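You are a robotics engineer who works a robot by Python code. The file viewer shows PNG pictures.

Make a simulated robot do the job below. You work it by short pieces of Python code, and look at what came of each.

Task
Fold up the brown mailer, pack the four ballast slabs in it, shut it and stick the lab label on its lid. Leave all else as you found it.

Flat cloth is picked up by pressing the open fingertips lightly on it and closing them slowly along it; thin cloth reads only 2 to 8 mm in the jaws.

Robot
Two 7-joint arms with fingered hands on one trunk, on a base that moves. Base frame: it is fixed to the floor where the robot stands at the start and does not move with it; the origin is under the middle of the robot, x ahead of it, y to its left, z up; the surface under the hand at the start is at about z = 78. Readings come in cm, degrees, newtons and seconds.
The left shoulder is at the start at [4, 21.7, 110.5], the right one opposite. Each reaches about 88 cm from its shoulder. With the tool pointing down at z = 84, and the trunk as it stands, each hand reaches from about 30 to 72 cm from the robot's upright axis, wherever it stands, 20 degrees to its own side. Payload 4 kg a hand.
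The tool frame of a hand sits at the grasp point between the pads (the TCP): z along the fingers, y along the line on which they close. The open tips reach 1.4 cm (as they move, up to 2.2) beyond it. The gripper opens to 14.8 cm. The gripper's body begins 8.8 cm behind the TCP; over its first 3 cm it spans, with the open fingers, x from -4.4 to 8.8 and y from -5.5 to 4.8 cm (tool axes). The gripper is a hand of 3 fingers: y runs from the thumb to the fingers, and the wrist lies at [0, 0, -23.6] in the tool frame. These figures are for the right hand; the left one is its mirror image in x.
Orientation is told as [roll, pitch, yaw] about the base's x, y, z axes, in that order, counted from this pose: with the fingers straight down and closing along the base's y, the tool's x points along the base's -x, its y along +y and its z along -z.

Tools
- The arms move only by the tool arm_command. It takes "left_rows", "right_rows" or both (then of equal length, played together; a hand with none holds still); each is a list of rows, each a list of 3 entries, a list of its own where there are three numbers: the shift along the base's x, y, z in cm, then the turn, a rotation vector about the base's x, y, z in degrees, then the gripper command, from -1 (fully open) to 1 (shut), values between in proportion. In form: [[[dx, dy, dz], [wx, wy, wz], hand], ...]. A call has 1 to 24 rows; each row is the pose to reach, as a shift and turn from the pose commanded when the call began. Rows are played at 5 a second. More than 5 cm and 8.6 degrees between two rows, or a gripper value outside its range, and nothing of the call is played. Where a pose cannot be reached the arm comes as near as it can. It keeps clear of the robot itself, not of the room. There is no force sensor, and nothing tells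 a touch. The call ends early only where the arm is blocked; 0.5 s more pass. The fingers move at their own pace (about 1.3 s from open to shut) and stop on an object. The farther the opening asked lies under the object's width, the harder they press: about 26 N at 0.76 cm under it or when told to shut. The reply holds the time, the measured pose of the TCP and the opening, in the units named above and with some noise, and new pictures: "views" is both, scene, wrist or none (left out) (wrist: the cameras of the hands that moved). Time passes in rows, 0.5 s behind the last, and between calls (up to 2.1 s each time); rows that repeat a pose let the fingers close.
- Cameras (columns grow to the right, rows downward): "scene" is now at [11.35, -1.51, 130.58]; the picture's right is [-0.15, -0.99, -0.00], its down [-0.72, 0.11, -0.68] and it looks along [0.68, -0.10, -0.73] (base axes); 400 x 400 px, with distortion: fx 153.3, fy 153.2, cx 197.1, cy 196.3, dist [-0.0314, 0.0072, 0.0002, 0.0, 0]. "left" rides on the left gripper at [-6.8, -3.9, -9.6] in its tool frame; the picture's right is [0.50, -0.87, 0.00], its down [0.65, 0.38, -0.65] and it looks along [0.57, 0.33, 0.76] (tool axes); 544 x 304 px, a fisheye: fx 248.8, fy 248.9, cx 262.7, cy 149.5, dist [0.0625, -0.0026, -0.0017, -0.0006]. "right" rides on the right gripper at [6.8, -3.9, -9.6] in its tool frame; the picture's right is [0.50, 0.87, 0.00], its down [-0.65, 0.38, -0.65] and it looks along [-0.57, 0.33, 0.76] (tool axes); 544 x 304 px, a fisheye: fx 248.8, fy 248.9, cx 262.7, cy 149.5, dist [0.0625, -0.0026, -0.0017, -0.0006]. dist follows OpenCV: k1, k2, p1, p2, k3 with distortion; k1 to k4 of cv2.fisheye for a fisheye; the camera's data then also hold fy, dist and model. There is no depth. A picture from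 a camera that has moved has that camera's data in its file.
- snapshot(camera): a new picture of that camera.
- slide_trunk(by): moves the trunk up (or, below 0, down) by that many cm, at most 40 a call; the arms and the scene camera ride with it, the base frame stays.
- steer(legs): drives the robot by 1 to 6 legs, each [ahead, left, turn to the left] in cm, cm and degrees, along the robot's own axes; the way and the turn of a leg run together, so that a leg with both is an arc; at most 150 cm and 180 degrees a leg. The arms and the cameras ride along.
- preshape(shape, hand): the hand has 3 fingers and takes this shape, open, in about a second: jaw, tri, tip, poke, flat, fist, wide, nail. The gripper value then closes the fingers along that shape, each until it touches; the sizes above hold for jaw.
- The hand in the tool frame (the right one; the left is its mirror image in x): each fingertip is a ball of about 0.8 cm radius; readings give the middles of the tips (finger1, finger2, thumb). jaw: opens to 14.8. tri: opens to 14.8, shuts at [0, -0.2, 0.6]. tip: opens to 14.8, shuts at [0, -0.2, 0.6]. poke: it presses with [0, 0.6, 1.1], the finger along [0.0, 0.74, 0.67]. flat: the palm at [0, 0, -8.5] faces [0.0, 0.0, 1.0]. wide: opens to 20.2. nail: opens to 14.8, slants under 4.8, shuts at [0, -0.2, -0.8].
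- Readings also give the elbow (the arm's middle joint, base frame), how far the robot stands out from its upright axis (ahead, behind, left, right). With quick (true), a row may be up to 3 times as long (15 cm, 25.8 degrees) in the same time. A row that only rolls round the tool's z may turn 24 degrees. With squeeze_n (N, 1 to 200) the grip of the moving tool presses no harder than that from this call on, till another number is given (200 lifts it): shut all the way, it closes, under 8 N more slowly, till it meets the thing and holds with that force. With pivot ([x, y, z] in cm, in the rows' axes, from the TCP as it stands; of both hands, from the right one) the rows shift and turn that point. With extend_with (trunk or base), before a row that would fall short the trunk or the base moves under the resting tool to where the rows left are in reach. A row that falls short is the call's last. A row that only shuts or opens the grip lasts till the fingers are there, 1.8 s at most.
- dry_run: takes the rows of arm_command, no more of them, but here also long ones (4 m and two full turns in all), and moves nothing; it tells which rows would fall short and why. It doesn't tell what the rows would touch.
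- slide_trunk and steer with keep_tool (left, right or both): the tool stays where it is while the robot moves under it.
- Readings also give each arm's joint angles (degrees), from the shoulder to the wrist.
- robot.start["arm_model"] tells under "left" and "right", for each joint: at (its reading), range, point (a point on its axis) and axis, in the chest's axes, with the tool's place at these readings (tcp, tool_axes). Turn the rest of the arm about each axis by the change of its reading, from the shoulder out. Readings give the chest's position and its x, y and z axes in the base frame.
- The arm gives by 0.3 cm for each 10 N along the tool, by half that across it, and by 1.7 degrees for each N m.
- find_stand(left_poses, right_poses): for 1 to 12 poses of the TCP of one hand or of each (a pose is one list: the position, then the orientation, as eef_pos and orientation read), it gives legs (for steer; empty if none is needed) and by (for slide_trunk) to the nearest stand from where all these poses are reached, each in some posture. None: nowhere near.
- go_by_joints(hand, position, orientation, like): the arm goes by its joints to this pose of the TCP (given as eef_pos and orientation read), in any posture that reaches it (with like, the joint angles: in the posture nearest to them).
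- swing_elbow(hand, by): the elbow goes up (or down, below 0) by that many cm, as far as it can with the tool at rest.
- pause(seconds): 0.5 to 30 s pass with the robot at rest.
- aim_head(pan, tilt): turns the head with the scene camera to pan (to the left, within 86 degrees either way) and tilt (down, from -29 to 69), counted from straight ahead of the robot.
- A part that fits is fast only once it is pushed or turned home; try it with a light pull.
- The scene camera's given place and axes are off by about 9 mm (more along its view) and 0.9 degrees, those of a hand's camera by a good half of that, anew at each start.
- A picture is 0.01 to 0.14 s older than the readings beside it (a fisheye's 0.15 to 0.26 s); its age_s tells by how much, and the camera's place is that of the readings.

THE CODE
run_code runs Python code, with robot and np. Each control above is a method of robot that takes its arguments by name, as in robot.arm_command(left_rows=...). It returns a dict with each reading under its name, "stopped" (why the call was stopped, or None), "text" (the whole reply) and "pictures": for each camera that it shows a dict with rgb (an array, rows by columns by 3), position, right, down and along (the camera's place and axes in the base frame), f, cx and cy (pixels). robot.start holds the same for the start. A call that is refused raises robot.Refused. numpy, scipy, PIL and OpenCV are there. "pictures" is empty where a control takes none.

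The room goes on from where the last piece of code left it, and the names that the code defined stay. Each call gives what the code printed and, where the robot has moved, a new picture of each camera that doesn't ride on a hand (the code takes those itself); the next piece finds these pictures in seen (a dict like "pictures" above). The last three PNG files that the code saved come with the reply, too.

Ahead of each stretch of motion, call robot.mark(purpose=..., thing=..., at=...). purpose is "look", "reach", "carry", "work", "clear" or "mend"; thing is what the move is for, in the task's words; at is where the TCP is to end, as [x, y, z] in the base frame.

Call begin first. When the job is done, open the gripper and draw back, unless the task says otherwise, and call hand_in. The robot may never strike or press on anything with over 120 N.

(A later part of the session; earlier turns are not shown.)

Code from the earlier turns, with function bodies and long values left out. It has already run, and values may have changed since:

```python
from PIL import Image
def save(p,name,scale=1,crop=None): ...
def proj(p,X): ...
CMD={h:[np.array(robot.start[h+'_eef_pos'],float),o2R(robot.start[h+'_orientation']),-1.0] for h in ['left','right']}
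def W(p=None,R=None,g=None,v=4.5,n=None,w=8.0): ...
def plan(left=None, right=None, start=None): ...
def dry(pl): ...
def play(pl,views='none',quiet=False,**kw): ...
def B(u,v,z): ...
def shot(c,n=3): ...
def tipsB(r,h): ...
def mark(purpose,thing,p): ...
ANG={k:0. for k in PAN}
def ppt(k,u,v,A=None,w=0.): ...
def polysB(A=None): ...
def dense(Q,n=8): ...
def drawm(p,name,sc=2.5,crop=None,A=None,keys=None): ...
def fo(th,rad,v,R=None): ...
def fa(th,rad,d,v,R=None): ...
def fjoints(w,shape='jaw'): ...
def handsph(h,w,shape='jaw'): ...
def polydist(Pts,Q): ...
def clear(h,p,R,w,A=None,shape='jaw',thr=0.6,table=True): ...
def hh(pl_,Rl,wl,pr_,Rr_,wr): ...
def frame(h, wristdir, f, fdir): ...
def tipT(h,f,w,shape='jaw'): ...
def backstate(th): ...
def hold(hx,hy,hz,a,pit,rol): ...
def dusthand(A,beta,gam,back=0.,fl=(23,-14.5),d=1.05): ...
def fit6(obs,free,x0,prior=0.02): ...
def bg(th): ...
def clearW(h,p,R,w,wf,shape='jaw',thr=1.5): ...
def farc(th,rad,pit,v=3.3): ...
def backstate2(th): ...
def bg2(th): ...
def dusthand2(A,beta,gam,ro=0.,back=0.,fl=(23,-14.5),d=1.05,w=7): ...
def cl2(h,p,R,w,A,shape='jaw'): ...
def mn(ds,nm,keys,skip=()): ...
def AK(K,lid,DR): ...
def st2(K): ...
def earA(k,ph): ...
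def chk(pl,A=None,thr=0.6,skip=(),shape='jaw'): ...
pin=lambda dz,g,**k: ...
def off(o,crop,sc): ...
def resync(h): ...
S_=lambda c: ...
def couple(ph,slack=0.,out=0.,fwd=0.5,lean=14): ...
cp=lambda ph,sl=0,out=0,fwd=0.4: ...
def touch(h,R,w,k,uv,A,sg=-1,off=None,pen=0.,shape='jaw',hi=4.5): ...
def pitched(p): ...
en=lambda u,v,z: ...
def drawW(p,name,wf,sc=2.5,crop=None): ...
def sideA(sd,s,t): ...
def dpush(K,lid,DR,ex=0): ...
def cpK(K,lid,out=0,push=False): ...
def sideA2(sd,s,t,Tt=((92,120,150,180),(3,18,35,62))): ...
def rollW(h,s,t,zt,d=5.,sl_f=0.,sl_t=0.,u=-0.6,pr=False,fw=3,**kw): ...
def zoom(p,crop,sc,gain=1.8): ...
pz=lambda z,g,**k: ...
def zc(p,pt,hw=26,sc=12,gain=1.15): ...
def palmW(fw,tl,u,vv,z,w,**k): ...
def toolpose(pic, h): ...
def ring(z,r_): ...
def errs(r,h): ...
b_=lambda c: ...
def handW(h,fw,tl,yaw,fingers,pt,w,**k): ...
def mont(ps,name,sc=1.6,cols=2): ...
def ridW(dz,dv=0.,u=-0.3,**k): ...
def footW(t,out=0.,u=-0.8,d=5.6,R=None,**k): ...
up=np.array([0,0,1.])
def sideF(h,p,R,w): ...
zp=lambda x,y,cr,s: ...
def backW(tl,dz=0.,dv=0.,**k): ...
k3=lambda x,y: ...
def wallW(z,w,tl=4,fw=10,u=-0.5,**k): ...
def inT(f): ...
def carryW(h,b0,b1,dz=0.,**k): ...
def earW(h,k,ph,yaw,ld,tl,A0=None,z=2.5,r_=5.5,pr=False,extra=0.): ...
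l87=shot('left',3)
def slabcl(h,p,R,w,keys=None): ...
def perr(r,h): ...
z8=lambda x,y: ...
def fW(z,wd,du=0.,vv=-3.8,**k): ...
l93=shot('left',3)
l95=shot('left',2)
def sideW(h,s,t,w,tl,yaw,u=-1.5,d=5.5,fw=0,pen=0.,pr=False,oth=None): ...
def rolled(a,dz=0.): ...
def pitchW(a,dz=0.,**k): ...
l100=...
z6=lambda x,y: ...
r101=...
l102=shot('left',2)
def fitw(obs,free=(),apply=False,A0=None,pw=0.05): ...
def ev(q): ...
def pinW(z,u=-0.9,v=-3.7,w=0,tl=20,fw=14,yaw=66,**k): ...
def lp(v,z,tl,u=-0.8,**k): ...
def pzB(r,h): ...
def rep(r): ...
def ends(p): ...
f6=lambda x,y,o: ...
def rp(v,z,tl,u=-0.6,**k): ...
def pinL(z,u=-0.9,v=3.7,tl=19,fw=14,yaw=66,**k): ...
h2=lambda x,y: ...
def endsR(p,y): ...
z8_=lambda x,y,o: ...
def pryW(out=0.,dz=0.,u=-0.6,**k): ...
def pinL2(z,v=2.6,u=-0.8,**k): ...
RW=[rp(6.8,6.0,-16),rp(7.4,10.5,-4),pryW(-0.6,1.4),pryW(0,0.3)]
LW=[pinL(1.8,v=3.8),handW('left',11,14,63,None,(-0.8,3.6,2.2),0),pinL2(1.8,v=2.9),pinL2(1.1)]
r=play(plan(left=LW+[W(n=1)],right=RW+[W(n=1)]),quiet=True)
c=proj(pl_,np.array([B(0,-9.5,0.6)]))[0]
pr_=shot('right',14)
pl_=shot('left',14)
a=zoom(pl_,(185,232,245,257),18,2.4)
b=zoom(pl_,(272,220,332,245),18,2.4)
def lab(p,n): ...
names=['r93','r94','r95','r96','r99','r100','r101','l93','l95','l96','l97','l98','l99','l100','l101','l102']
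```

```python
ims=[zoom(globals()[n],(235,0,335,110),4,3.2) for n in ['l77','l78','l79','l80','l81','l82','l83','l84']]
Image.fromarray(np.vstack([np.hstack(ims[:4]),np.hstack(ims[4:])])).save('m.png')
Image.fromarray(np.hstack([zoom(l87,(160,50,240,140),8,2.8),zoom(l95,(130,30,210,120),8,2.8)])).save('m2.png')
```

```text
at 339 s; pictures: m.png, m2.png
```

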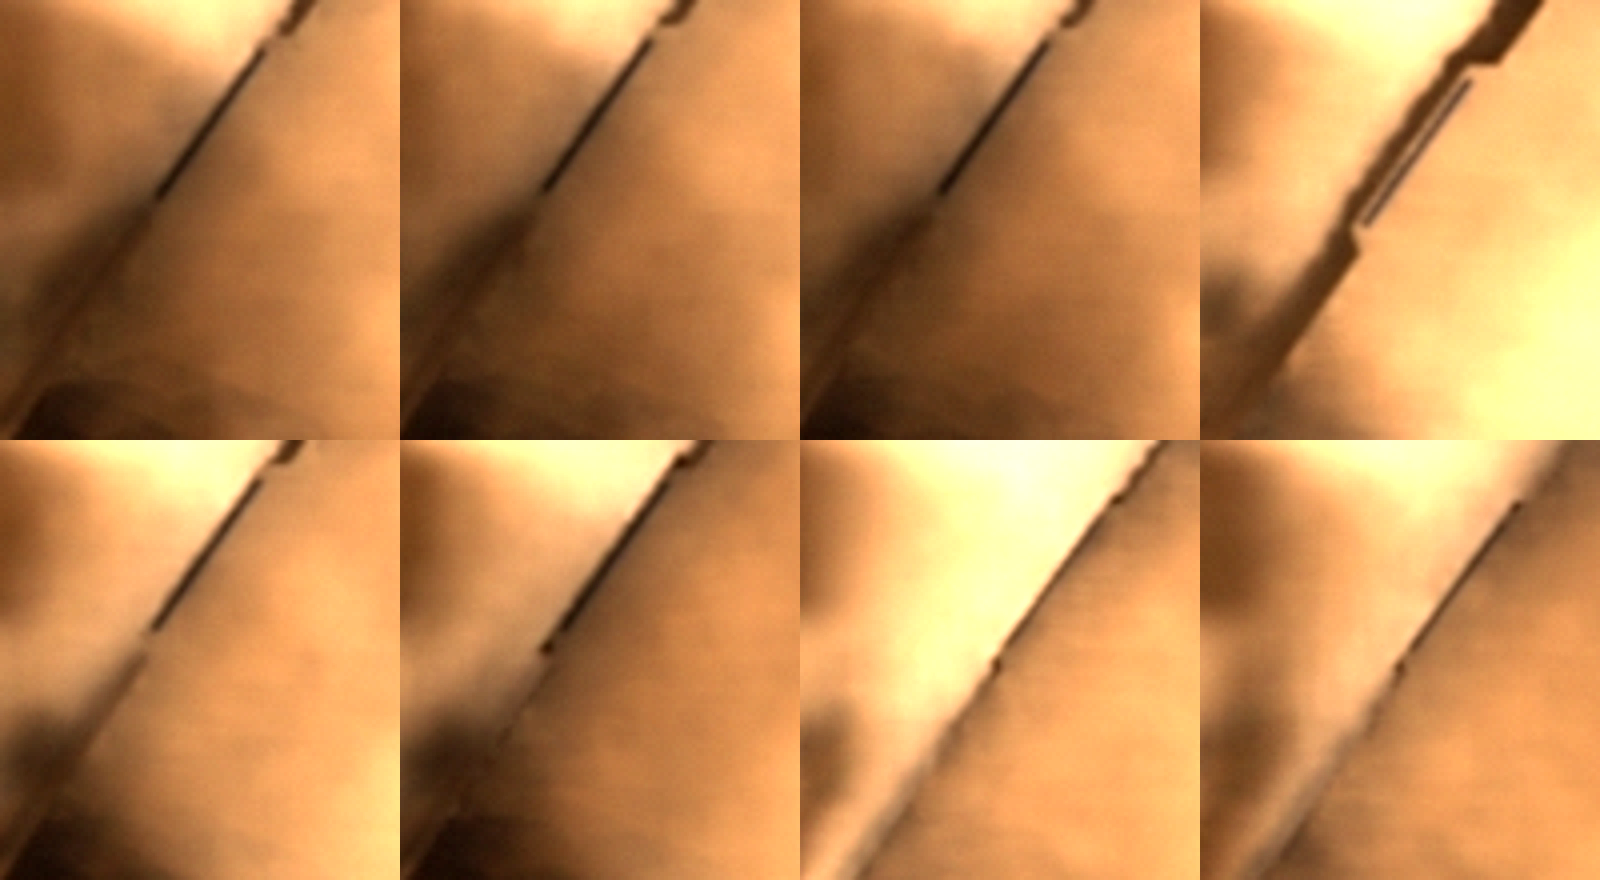

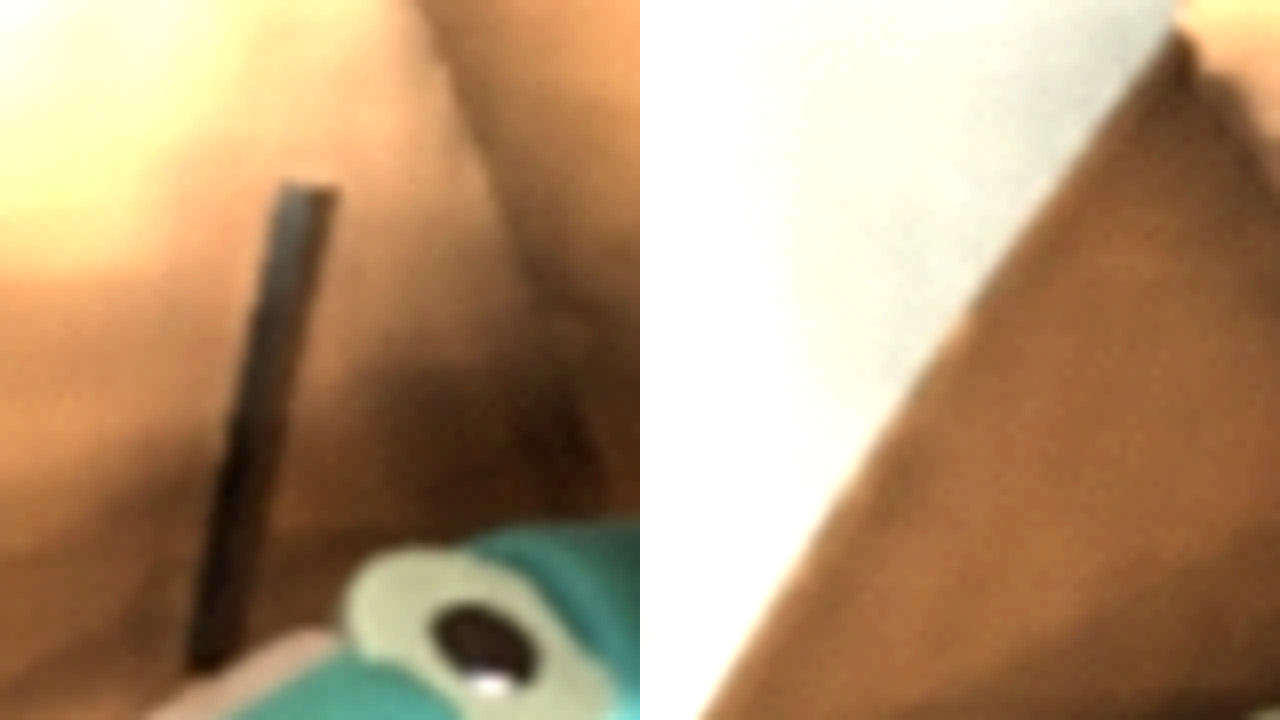

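```python
def strW(z,w,v=-11.86,u=-0.3,tl=2,g=None,**k):
    x=handW('right',4,tl,60,None,(u,v,z),w,**k)
    if g is not None: x['g']=g
    return x
RW=[strW(11.0,5.0,n=2),strW(6.5,5.2,v_=0) if False else strW(6.5,5.2),strW(2.3,5.2)]
pl=plan(right=RW+[strW(2.3,1.7)]);chk(pl,thr=0.5,skip=('base','table'));d=dry(pl)
def foot(p): return zoom(p,(180,215,340,262),7,2.4)
if 'every row' in d['text']:
    mark('mend','right inner side panel of the mailer',RW[-1]['p'])
    r=play(plan(right=RW,left=[W(),W(),pinL2(0.6)]),quiet=True);rep(r)
    F_=[foot(shot('left',6))]
    r=play(plan(right=[strW(2.3,2.8),W(n=1)]),quiet=True);print(r['right_gripper_opening'] if 'right_gripper_opening' in r else '',tipsB(r,'right'))
    F_.append(foot(shot('left',6)))
    r=play(plan(right=[strW(2.3,0),W(n=2)]),quiet=True);rep(r);print(tipsB(r,'right'))
    pl_=shot('left',10);F_.append(foot(pl_))
    Image.fromarray(np.vstack(F_)).save('z.png');pr_=shot('right');save(pr_,'r.png',2)
```

```text
4  right [ -0.3 -11.9   2.9] {'IR:f2tip': -0.6, 'IR:f2L1': -0.2, 'SR:thtip': -0.0, 'SR:f1tip': -0.0, 'FER:f1tip': 0.2, 'KER:thtip': 0.2, 'SR:thL1': 0.4}
5 rows; every row is in reach
right fingertips at the last pose, as now bent (base frame): [[64.8, -70.5, 80.3], [65.5, -69.7, 80.4], [65.7, -70.7, 80.4]]
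time_s: 340.8
left_eef_pos: [67.29, -56.26, 79.84]
left_orientation: [-5.5, 5.6, 110.1]
left_grip_width: 0.0
left_shape: jaw
left_fingertips: [[-0.62, 0.45, 0.48], [0.48, 0.6, 0.58], [-0.05, -0.3, 0.55]]
left_joint angles: [83.9, -1.5, -102.5, 56.2, -115.8, 81.9, 50.6]
left_elbow: [45.13, -35.07, 109.88]
right_eef_pos: [65.69, -70.51, 84.75]
right_orientation: [-2.0, -4.2, 50.4]
right_grip_width: 4.73
right_shape: jaw
right_fingertips: [[3.19, 1.93, 0.74], [-2.81, 1.62, 0.63], [-0.04, -3.21, 0.63]]
right_joint angles: [95.4, 32.7, -110.7, 86.5, -110.4, 81.4, 75.0]
right_elbow: [46.32, -92.11, 116.83]
left joints allow a turn about the tool's z of: [220.0, -130.0]
right joints allow a turn about the tool's z of: [120.0, -250.0]
trunk travel left (down, up): [-31.8, 18.8]
robot x, y, heading: [6.88, -57.04, 5.5]
stands out: [64.9, 27.6, 27.6, 46.9]
chest position: [7.44, -56.9, 114.61]
chest axes: [[0.9952, 0.0979, -0.005], [-0.0979, 0.9952, 0.001], [0.005, -0.0005, 1.0]]
head pan, tilt: [-8.4, 46.7]
stopped in row 4 (right hand): the arm was blocked; the commanded pose is now the measured one
t 340.8 stopped stopped in row 4 (right hand): the arm was blocked; the commanded pose is now the measured one
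  left [ 67.29 -56.26  79.84] [-5.5, 5.6, 110.1] w 0.0 err [ 0.14 -0.22  0.65] 0.5 ('J', [83.9, -1.5, -102.5, 56.2, -115.8, 81.9, 50.6], 'elb', [45.13, -35.07, 109.88])
  right [ 65.69 -70.51  84.75] [-2.0, -4.2, 50.4] w 4.73 err [ 0.36 -0.07  3.85] 0.8 ('J', [95.4, 32.7, -110.7, 86.5, -110.4, 81.4, 75.0], 'elb', [46.32, -92.11, 116.83])
L [-0.63  2.4   1.25] R [  0.06 -11.87   6.15] err box [0. 0. 0.] rot [0. 0. 0.]
err box [0. 0. 0.] rot [0. 0. 0.]
 [[ -1.69 -12.89   2.71]
 [ -0.39 -10.21   2.94]
 [  1.35 -12.99   2.86]]
L [-0.66  2.41  1.25] R [ -0.52 -11.99   2.6 ] err box [-0.03  0.    0.  ] rot [ 0.1 -0.3  0. ]
err box [-0.22 -0.13  0.3 ] rot [0.1 0.2 0.1]
[[ -0.78 -12.53   2.77]
 [ -0.57 -10.45   2.79]
 [  0.35 -12.58   2.98]]
at 344 s; pictures: scene, z.png, r.png
```

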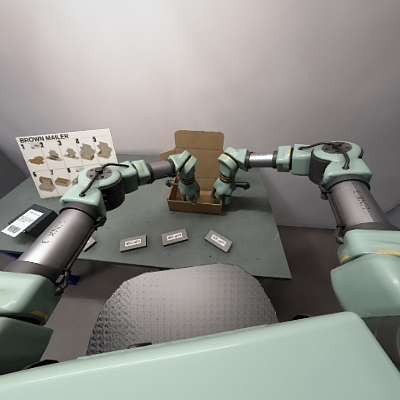

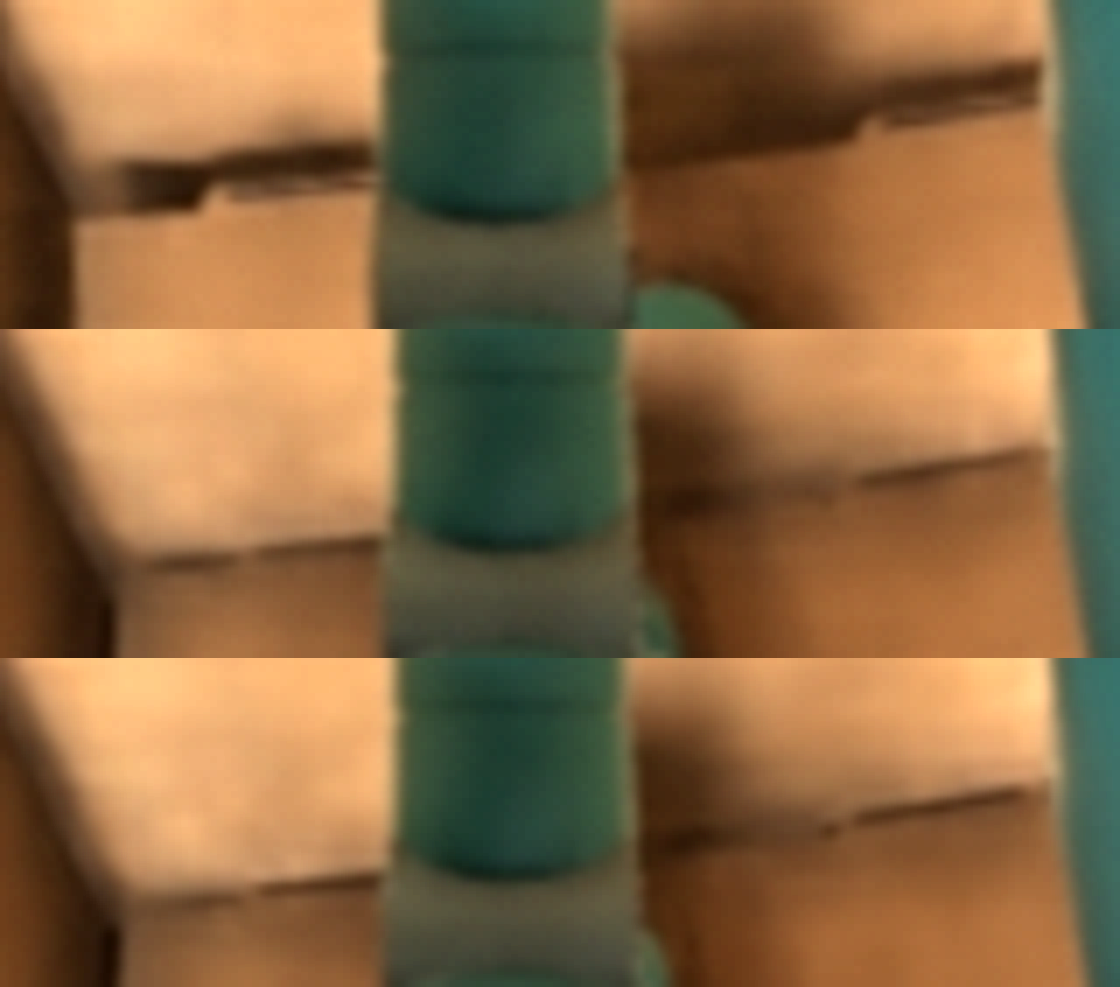

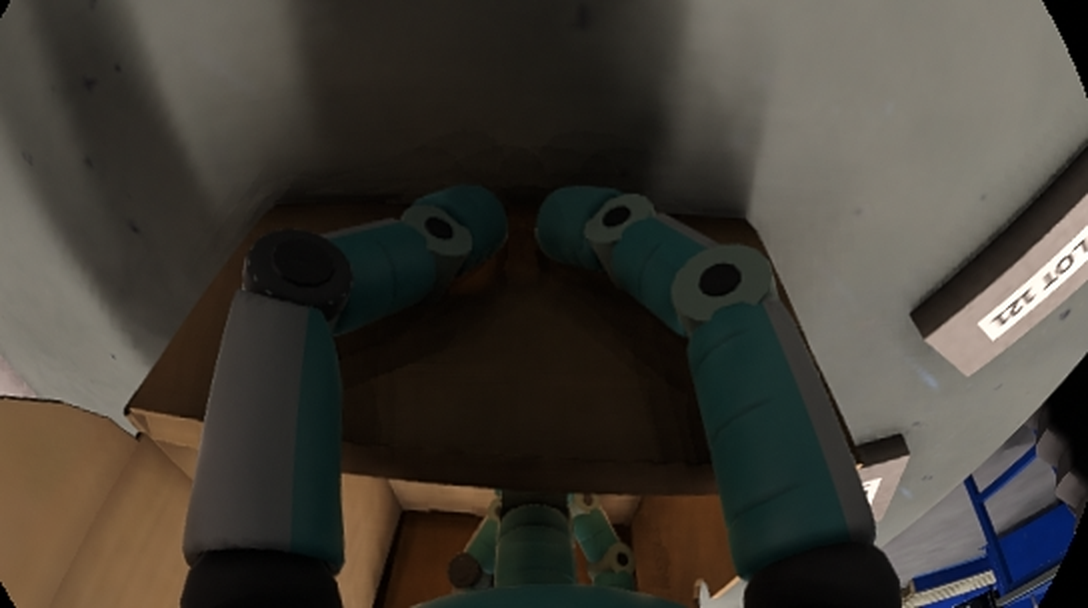

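```python
pl_=shot('left',16)
a=zoom(pl_,(190,238,250,263),18,2.6);b=zoom(pl_,(272,226,332,251),18,2.6)
Image.fromarray(np.vstack([a,b])).save('z2.png')
drawm(pl_,'l.png',2,A=dict(ANG,SR=90,TR=70,IR=110),keys=['SR','TR','IR','F','K','base'])
ps=shot('scene',6);drawm(ps,'s.png',8,crop=(155,115,255,225),A=dict(ANG,SR=90,TR=70,IR=110))
print(CMD['left'][0],r['left_eef_pos'])
```

```text
[ 67.29 -56.26  79.84] [67.26, -56.25, 79.84]
at 344 s; pictures: z2.png, l.png, s.png
```

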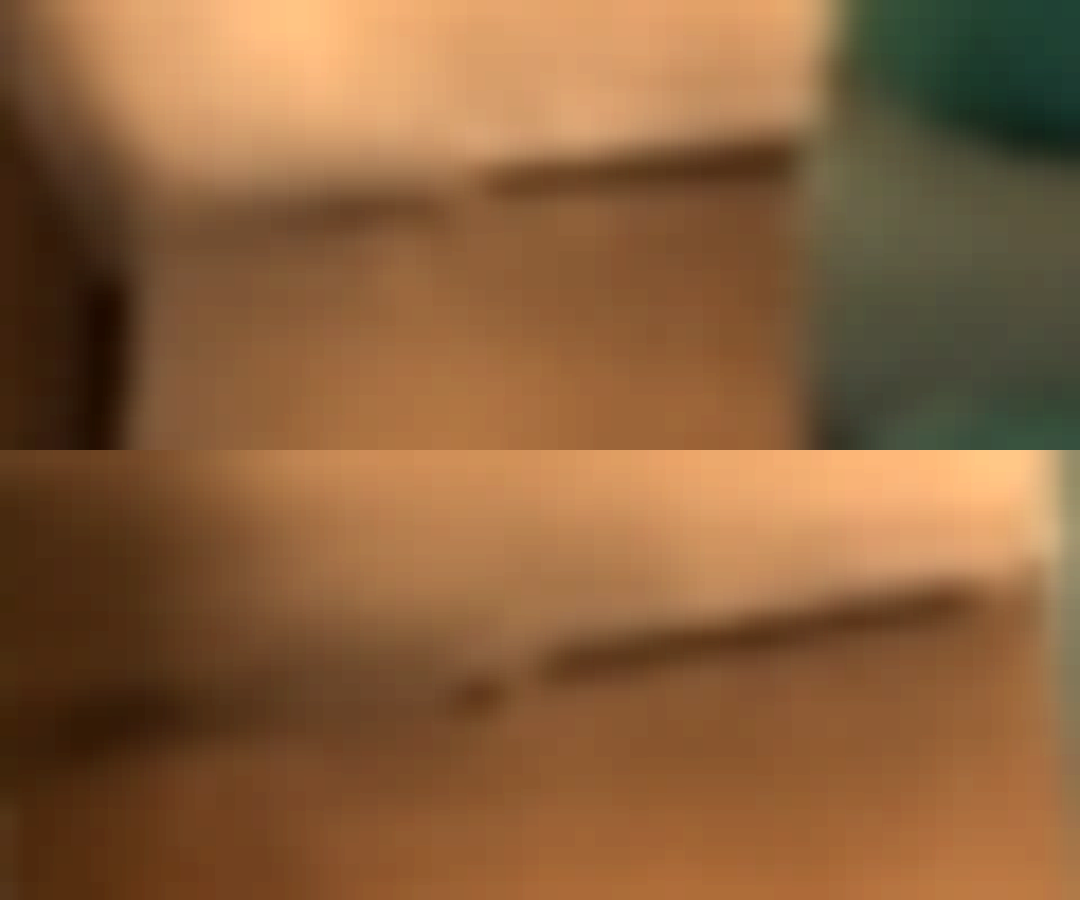

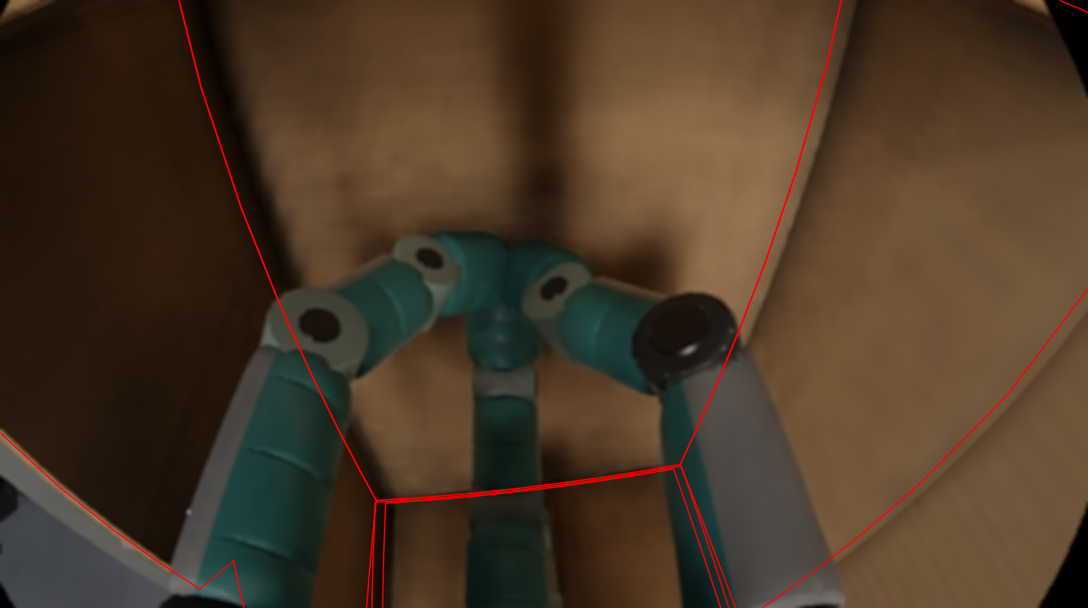

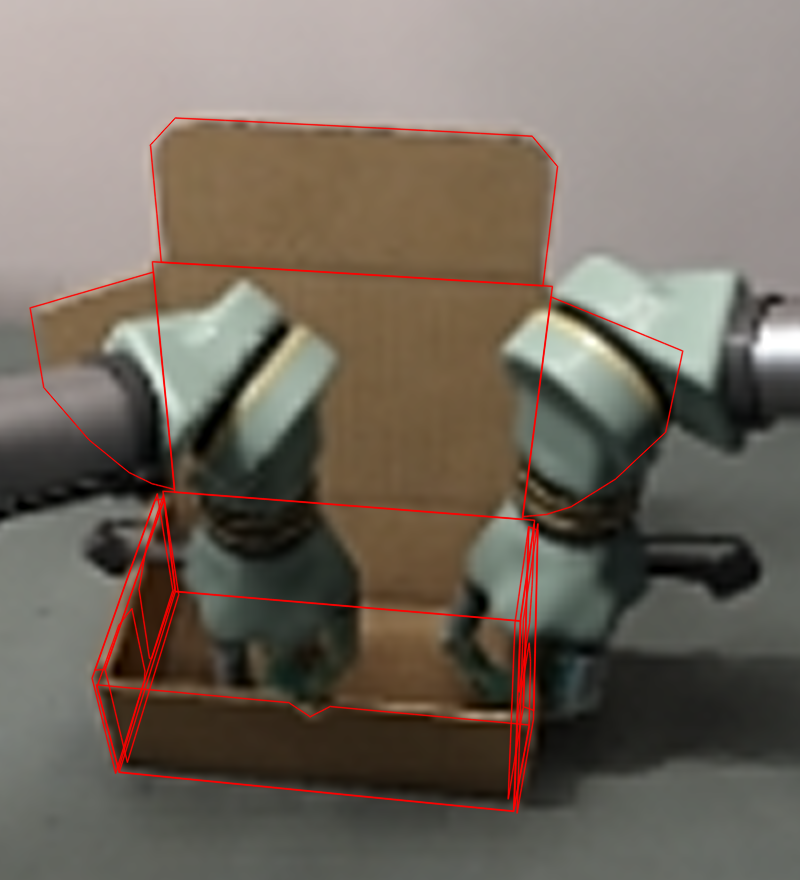

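```python
mark('mend','right inner side panel of the mailer',strW(1.6,0)['p'])
r=play(plan(right=[strW(1.2,0,tl=-3),W(n=2)],left=[W(CMD['left'][0]-0.5*up),W(n=2)]),quiet=True);rep(r);print(tipsB(r,'right'))
def foot2(p): return np.hstack([zoom(p,(190,238,250,263),9,2.6),zoom(p,(272,226,332,251),9,2.6)])
F_=[foot2(pl_),foot2(shot('left',12))]
if not r['stopped']:
    r=play(plan(right=[strW(1.7,2.9,tl=-3),W(n=2)]),quiet=True);rep(r);print(tipsB(r,'right'))
    pl_=shot('left',12);F_.append(foot2(pl_))
Image.fromarray(np.vstack(F_)).save('z.png')
```

```text
L [-0.81  2.49  1.26] R [ -0.51 -12.03   2.31] err box [-0.19  0.08  0.51] rot [ 0.2 -0.6  0.1]
err box [-0.22 -0.17  1.11] rot [ 0.4 -0.3 -0.5]
[[ -0.69 -12.41   2.49]
 [ -0.5  -10.58   2.54]
 [  0.34 -12.6    2.74]]
L [-0.79  2.47  1.25] R [ -0.44 -11.98   1.93] err box [-0.16  0.06  0.5 ] rot [-0.1 -0.4  0. ]
err box [-0.14 -0.12  0.23] rot [-0. -0. -0.]
[[ -2.41 -13.02   1.85]
 [ -0.43  -9.78   1.87]
 [  1.42 -13.03   2.13]]
at 347 s; pictures: scene, z.png
```

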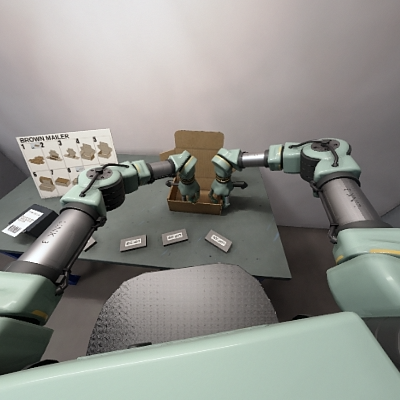

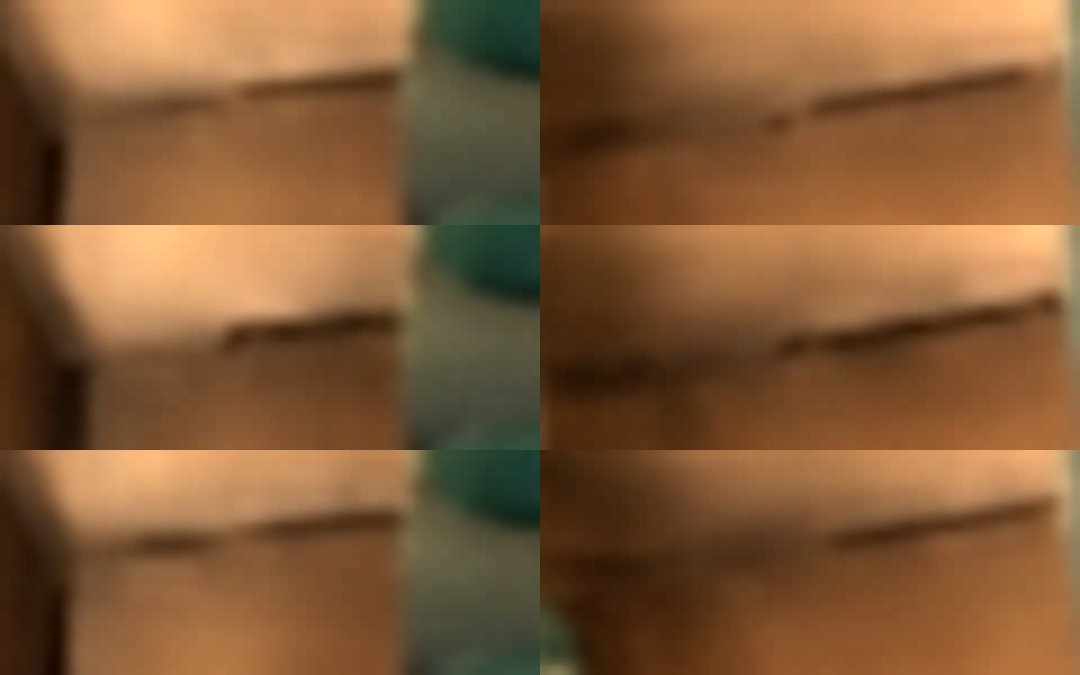

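```python
r=play(plan(right=[strW(1.9,5.2,tl=-2),W(n=2)]),quiet=True);rep(r);print(tipsB(r,'right'))
pl_=shot('left',12);F_.append(foot2(pl_))
Image.fromarray(np.vstack(F_)).save('z.png');pr_=shot('right',8);save(pr_,'r.png',2)
```

```text
L [-0.79  2.48  1.25] R [ -0.49 -12.03   2.18] err box [-0.16  0.07  0.5 ] rot [-0.1 -0.4  0. ]
err box [-0.2  -0.17  0.28] rot [-0.1 -0.2 -0.2]
[[ -3.37 -13.74   1.99]
 [ -0.41  -8.58   2.07]
 [  2.39 -13.7    2.43]]
at 348 s; pictures: scene, z.png, r.png
```

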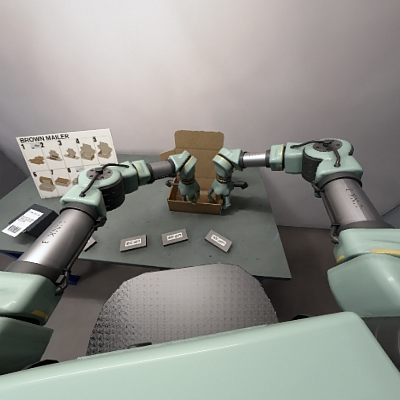

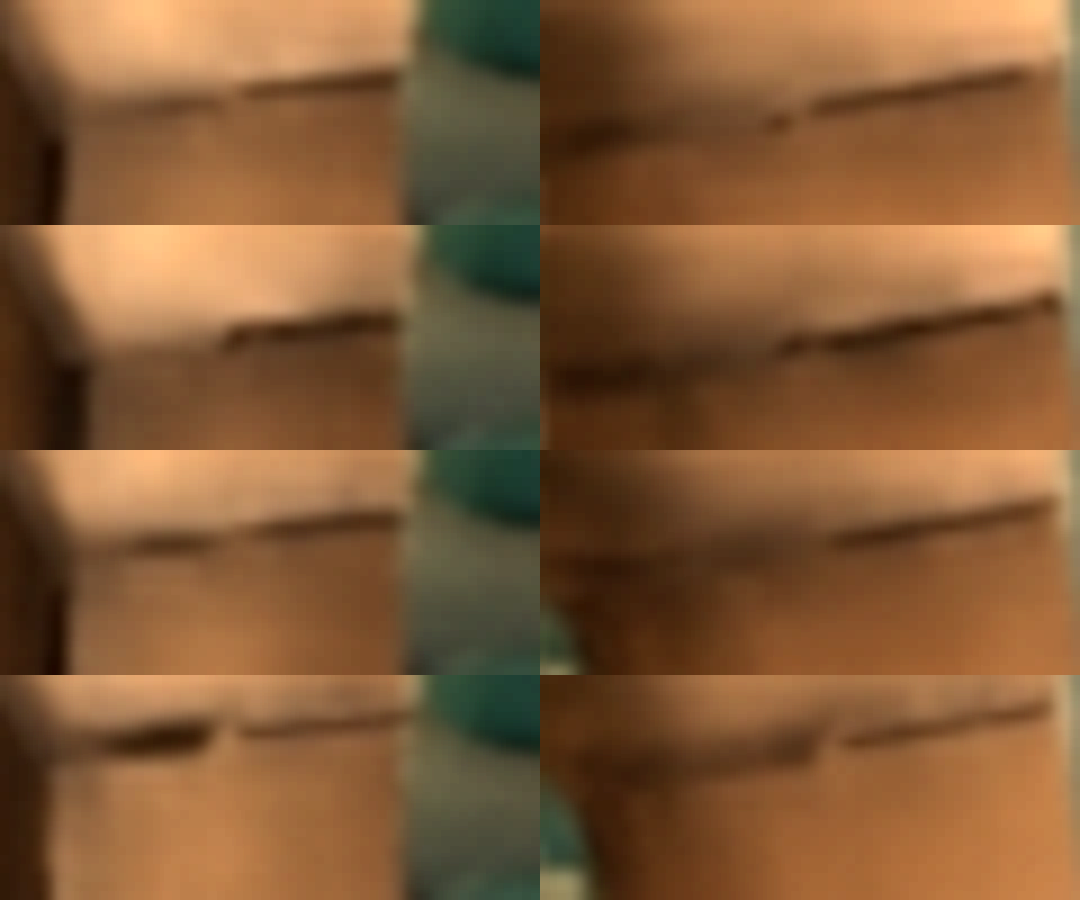

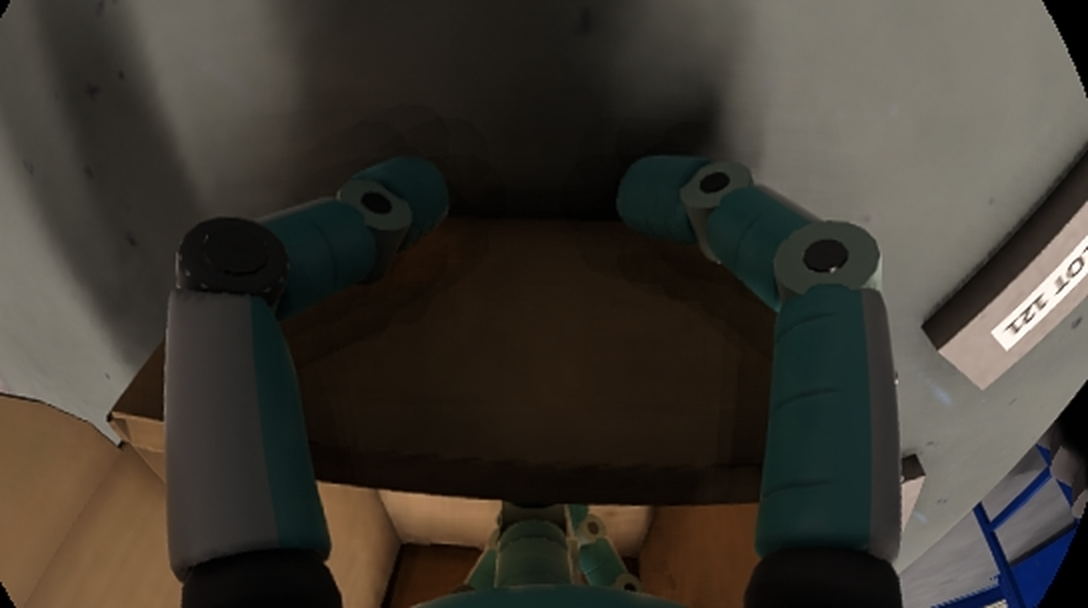

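```python
ims=[zoom(l100,(190,0,330,110),5,2.0),zoom(l102,(140,40,280,150),5,2.0),zoom(l93,(200,30,340,140),5,2.0),zoom(r101,(0,80,140,190),5,2.4)]
Image.fromarray(np.vstack([np.hstack(ims[:2]),np.hstack(ims[2:])])).save('m.png')
names=['r58','r59','r60','r61','r62','r63','r64','r65','r66','r67','r68','r69','r70','r71','r72','r73']
mont([lab(globals()[n],n) for n in names],'m2.png',0.8,4)
names=['l58','l59','l60','l61','l62','l63','l64','l65','l66','l67','l68','l69','l70','l71','l72','l73']
mont([lab(globals()[n],n) for n in names],'m3.png',0.8,4)
```

```text
at 348 s; pictures: m.png, m2.png, m3.png
```

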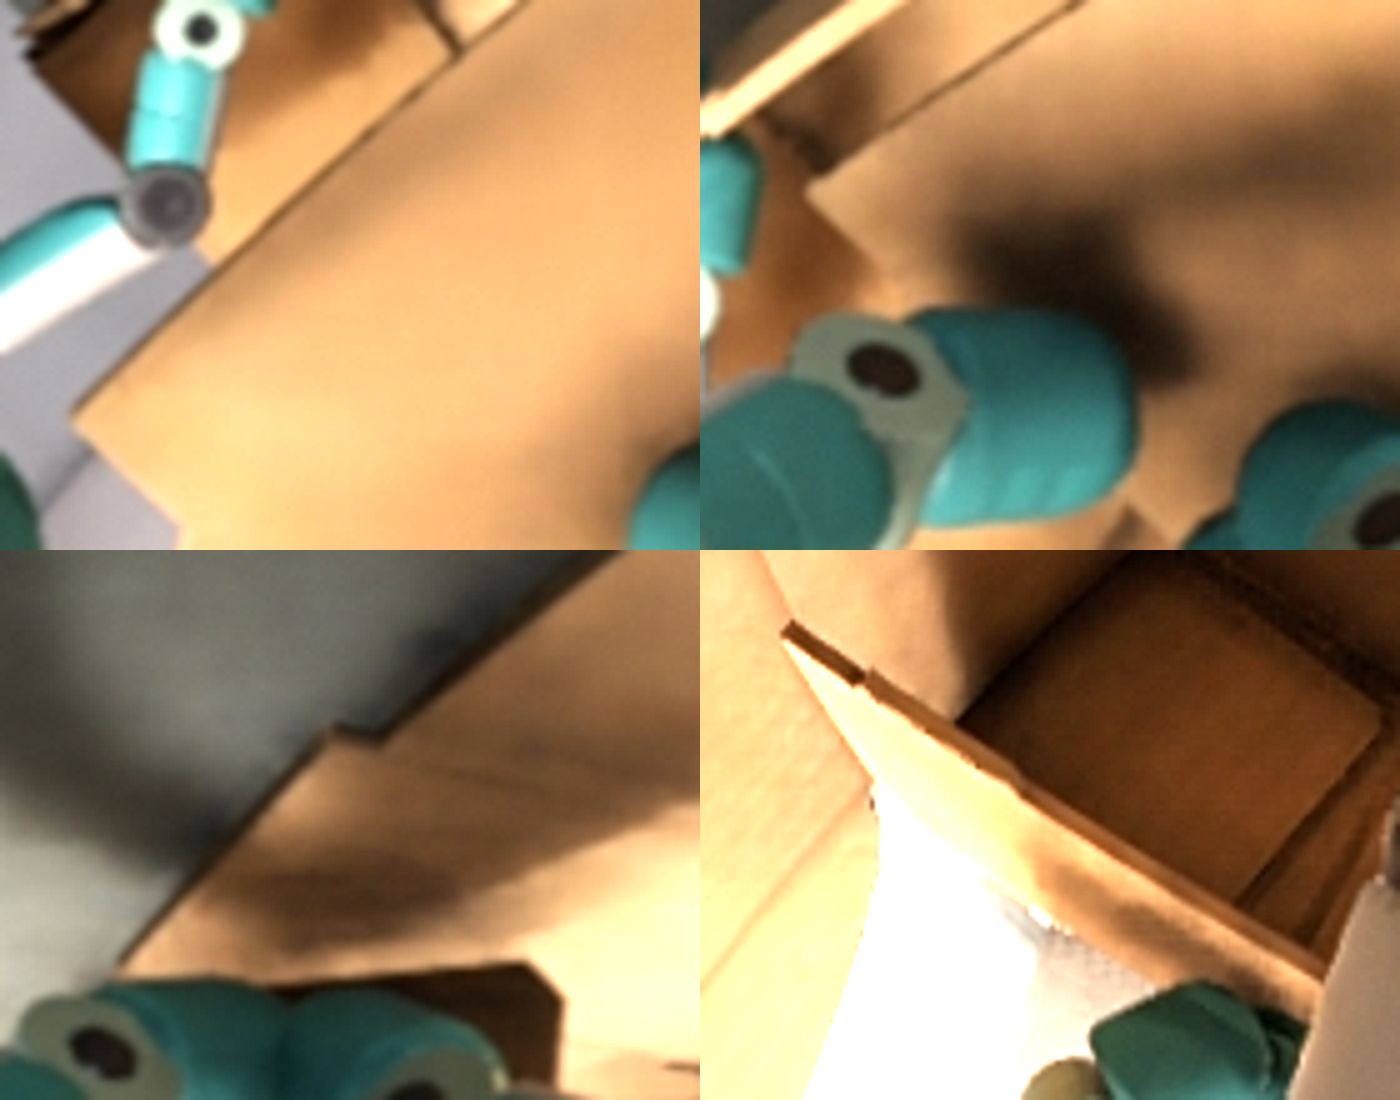

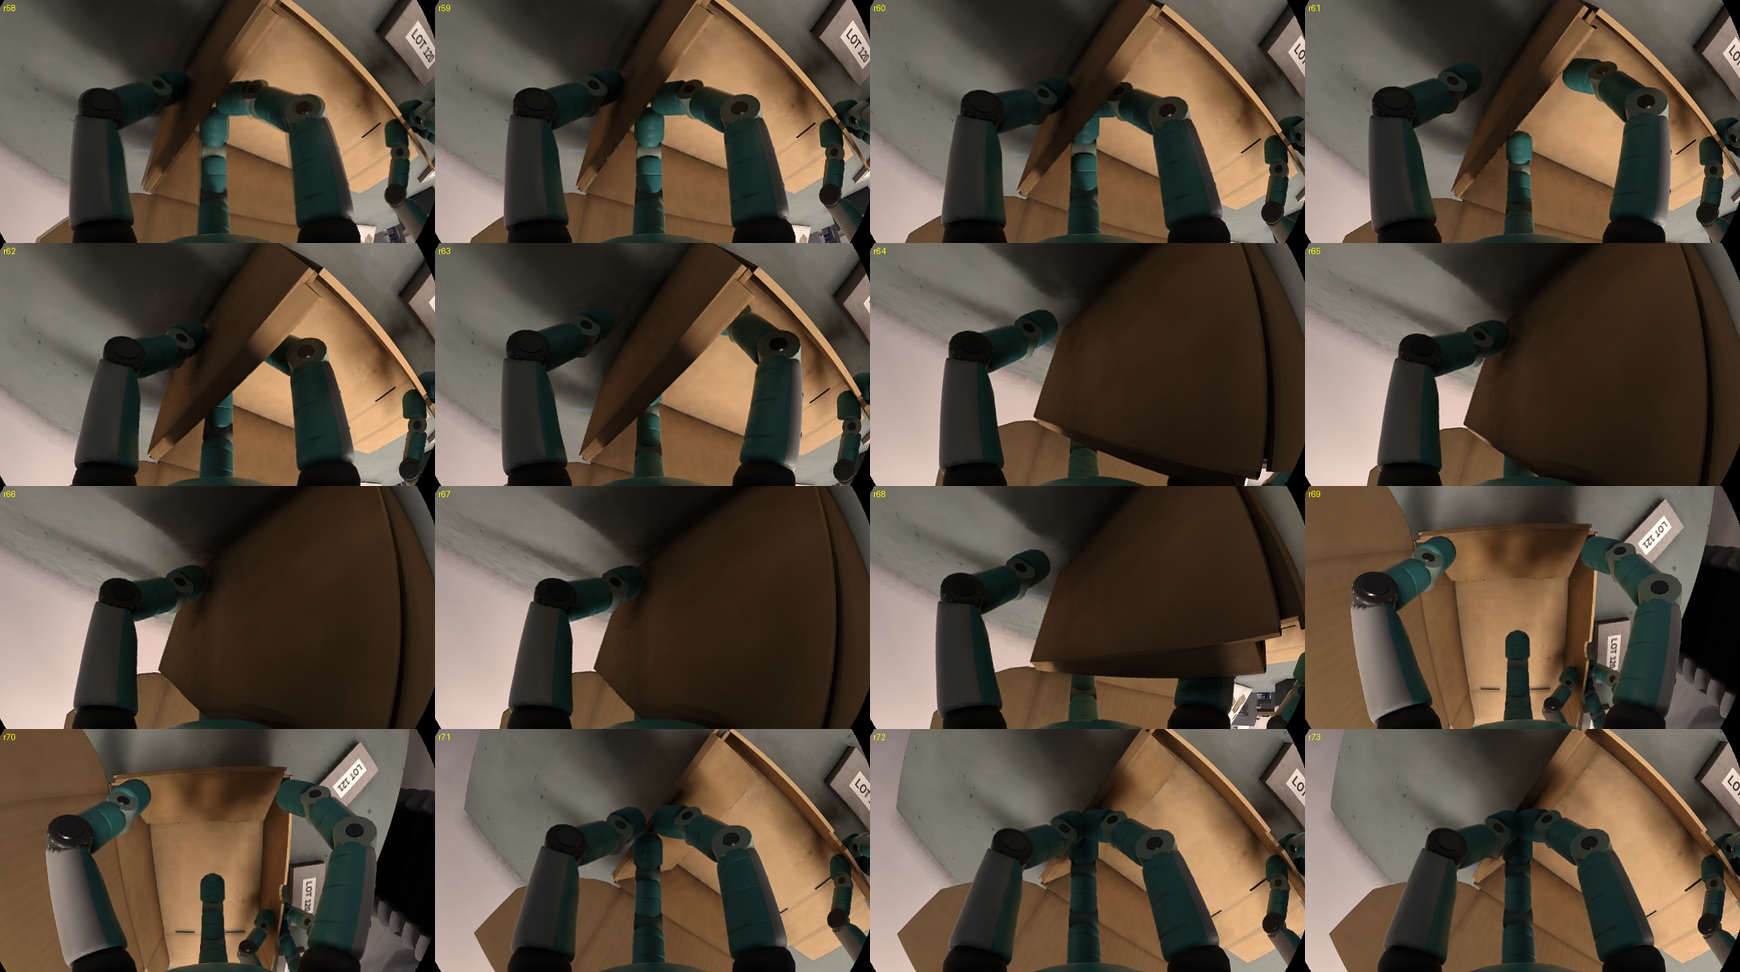

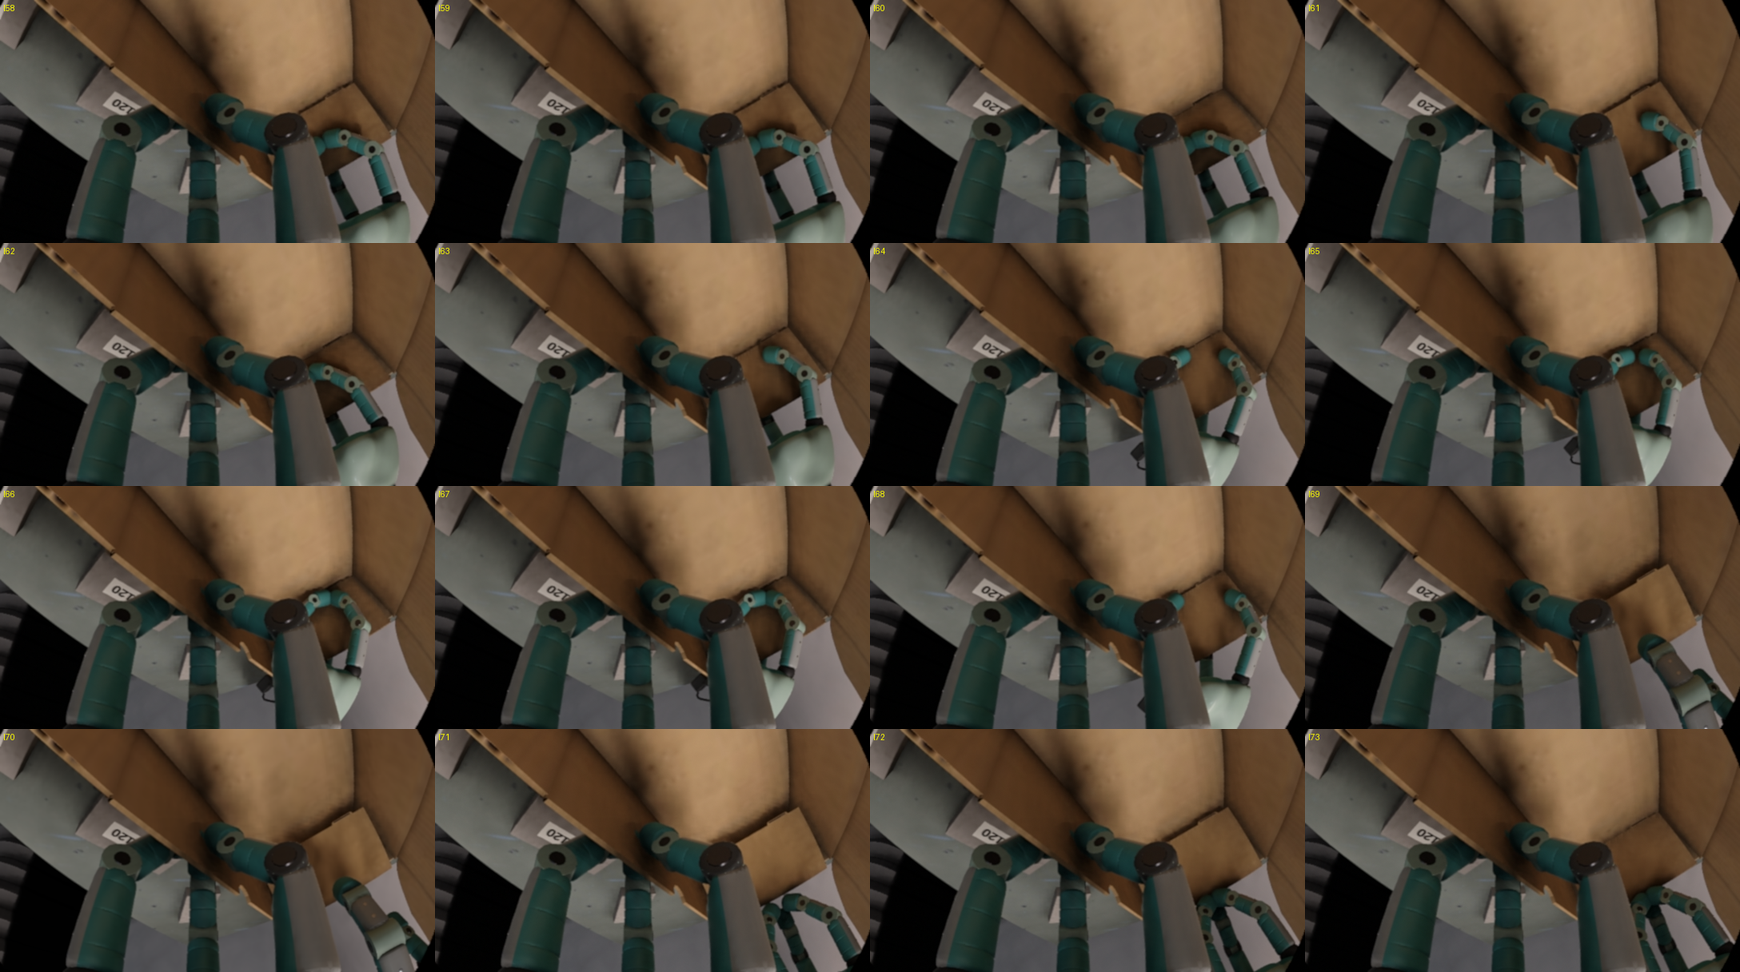

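```python
# box pose in the right hand's frame, from the present right picture
oR=[('SR',7.8,-20.1,0,h2(111,415)),('K',16.1,-11.55,0,h2(120,443)),('SR',7.8,-11.75,-.125,h2(268,222)) ][:2]
drawm(pr_,'r.png',2,keys=['SR','TR','IR','F','K','base','DR','lid'])
AH=dict(ANG,SR=90,TR=65,IR=115)
def str2(z,w,u=2.0,tl=-2,fw=2,v=-11.9,**k): return handW('right',fw,tl,60,None,(u,v,z),w,**k)
xr=str2(2.2,1.4)
ds,nn=cl2('right',xr['p'],xr['R'],5.0,AH);print(mn(ds,nn,['DR','lid','tuck']),mn(ds,nn,['K']),mn(ds,nn,['F']))
def lowtip(h,R,w=0): return min(('f1','f2','th'),key=lambda f:(R@tipT(h,f,w))[2])
def prsL(fw,tl,yaw,u,v,z,**k):
    R=handW('left',fw,tl,yaw,None,(0,0,0),0)['R'];f=lowtip('left',R)
    return handW('left',fw,tl,yaw,[f],(u,v,z),0,**k),f
res=[]
for u in (-6.2,-5.4):
  for fw in (10,18,26,34):
    for tl in (0,10,20,30):
      for yaw in range(-60,181,20):
        x,f=prsL(fw,tl,yaw,u,-11.1,9.55)
        c1=hh(x['p'],x['R'],0,xr['p'],xr['R'],1.4)
        if c1[0]<1.0: continue
        ds,nn=cl2('left',x['p'],x['R'],0,AH)
        c2=mn(ds,nn,['F','K','lid','tuck','DR']);c3=mn(ds,nn,['TR','IR','SR'],(f,))
        res.append((round(np.degrees(np.arccos(-x['R'][2,2]))),c1,c2,c3,f,u,fw,tl,yaw))
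res.sort(key=lambda x:(x[0],-x[1][0]))
for x in res[:30]: print(x)
```

```text
(1.3, 'DR:thL3') (2.2, 'K:thL3') (4.8, 'F:f1L2')
(18, (1.7, 'f2L2', 'body'), (0.8, 'F:f1L1'), (0.3, 'IR:thtip'), 'f1', -6.2, 18, 0, 40)
(21, (1.7, 'f2L2', 'body'), (0.8, 'F:f1L1'), (0.2, 'TR:thtip'), 'f1', -6.2, 18, 10, 40)
(21, (1.0, 'f2L2', 'body'), (0.9, 'F:thL1'), (0.2, 'IR:f2tip'), 'th', -6.2, 18, 10, -60)
(21, (1.0, 'thL2', 'body'), (0.9, 'F:f1L1'), (0.2, 'IR:thtip'), 'f1', -6.2, 18, 10, 60)
(22, (1.3, 'f2L2', 'body'), (0.9, 'F:f1L1'), (0.0, 'TR:thtip'), 'f1', -6.2, 10, 20, 40)
(22, (1.2, 'f2L2', 'body'), (0.6, 'F:f1tip'), (0.1, 'TR:f1tip'), 'th', -6.2, 10, 20, 20)
(26, (2.0, 'f2L1', 'body'), (0.7, 'F:f1L1'), (0.4, 'TR:f2tip'), 'f1', -6.2, 26, 0, 40)
(26, (1.5, 'f2L2', 'body'), (0.8, 'F:thL1'), (0.4, 'IR:f2tip'), 'th', -6.2, 26, 0, -60)
(26, (1.5, 'thL2', 'body'), (0.8, 'F:f1L1'), (0.4, 'IR:thtip'), 'f1', -6.2, 26, 0, 60)
(26, (1.2, 'f2L1', 'body'), (0.9, 'F:f1L1'), (0.4, 'TR:f2tip'), 'f1', -5.4, 26, 0, 40)
(26, (1.1, 'f2L2', 'body'), (0.7, 'F:f1L1'), (0.4, 'IR:f2tip'), 'f1', -6.2, 26, 0, 20)
(27, (1.8, 'f2L1', 'body'), (0.8, 'F:f1L1'), (0.2, 'IR:thtip'), 'f1', -6.2, 18, 20, 40)
(27, (1.1, 'f2L2', 'body'), (0.8, 'F:thL1'), (0.2, 'IR:f2tip'), 'th', -6.2, 18, 20, -60)
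(27, (1.1, 'thL2', 'body'), (0.8, 'F:f1L1'), (0.2, 'IR:thtip'), 'f1', -6.2, 18, 20, 60)
(27, (1.0, 'f2L1', 'body'), (1.0, 'F:f1L1'), (0.2, 'IR:thtip'), 'f1', -5.4, 18, 20, 40)
(28, (2.0, 'f2L1', 'body'), (0.6, 'F:f1L1'), (0.4, 'IR:thtip'), 'f1', -6.2, 26, 10, 40)
(28, (1.5, 'f2L2', 'body'), (0.7, 'F:thL1'), (0.4, 'IR:f2tip'), 'th', -6.2, 26, 10, -60)
(28, (1.5, 'thL2', 'body'), (0.7, 'F:f1L1'), (0.4, 'IR:thtip'), 'f1', -6.2, 26, 10, 60)
(28, (1.3, 'f2L1', 'body'), (0.7, 'F:f1L1'), (0.4, 'TR:f2tip'), 'f1', -6.2, 26, 10, 20)
(28, (1.3, 'f2L1', 'body'), (0.8, 'F:f1L1'), (0.4, 'IR:thtip'), 'f1', -5.4, 26, 10, 40)
(28, (1.0, 'f2L2', 'body'), (0.9, 'F:thL1'), (0.4, 'TR:f2tip'), 'th', -6.2, 26, 10, -40)
(28, (1.0, 'thL2', 'body'), (0.9, 'F:f1L1'), (0.4, 'TR:thtip'), 'f1', -6.2, 26, 10, 80)
(31, (2.7, 'f2L2', 'body'), (0.3, 'F:f1tip'), (-0.1, 'IR:f1tip'), 'th', -6.2, 10, 30, 40)
(31, (1.9, 'f2L2', 'body'), (0.6, 'F:f1L1'), (-0.2, 'TR:f1tip'), 'th', -5.4, 10, 30, 40)
(31, (1.3, 'f2L2', 'body'), (0.6, 'F:f1tip'), (0.2, 'TR:f1tip'), 'th', -6.2, 10, 30, 20)
(31, (1.0, 'cam', 'wrist'), (0.6, 'F:f2tip'), (0.2, 'TR:f2tip'), 'f1', -6.2, 10, 30, 140)
(32, (2.1, 'f2L1', 'body'), (0.6, 'F:f1L1'), (0.3, 'TR:thtip'), 'f1', -6.2, 26, 20, 40)
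(32, (1.6, 'f2L2', 'body'), (0.8, 'F:f1tip'), (0.2, 'SR:f1tip'), 'th', -6.2, 26, 20, 0)
(32, (1.6, 'thL2', 'body'), (0.8, 'F:f2tip'), (0.2, 'SR:f2tip'), 'f1', -6.2, 26, 20, 120)
(32, (1.4, 'f2L2', 'body'), (0.5, 'F:thL1'), (0.4, 'IR:f2tip'), 'th', -6.2, 26, 20, -60)
at 348 s; pictures: r.png
```

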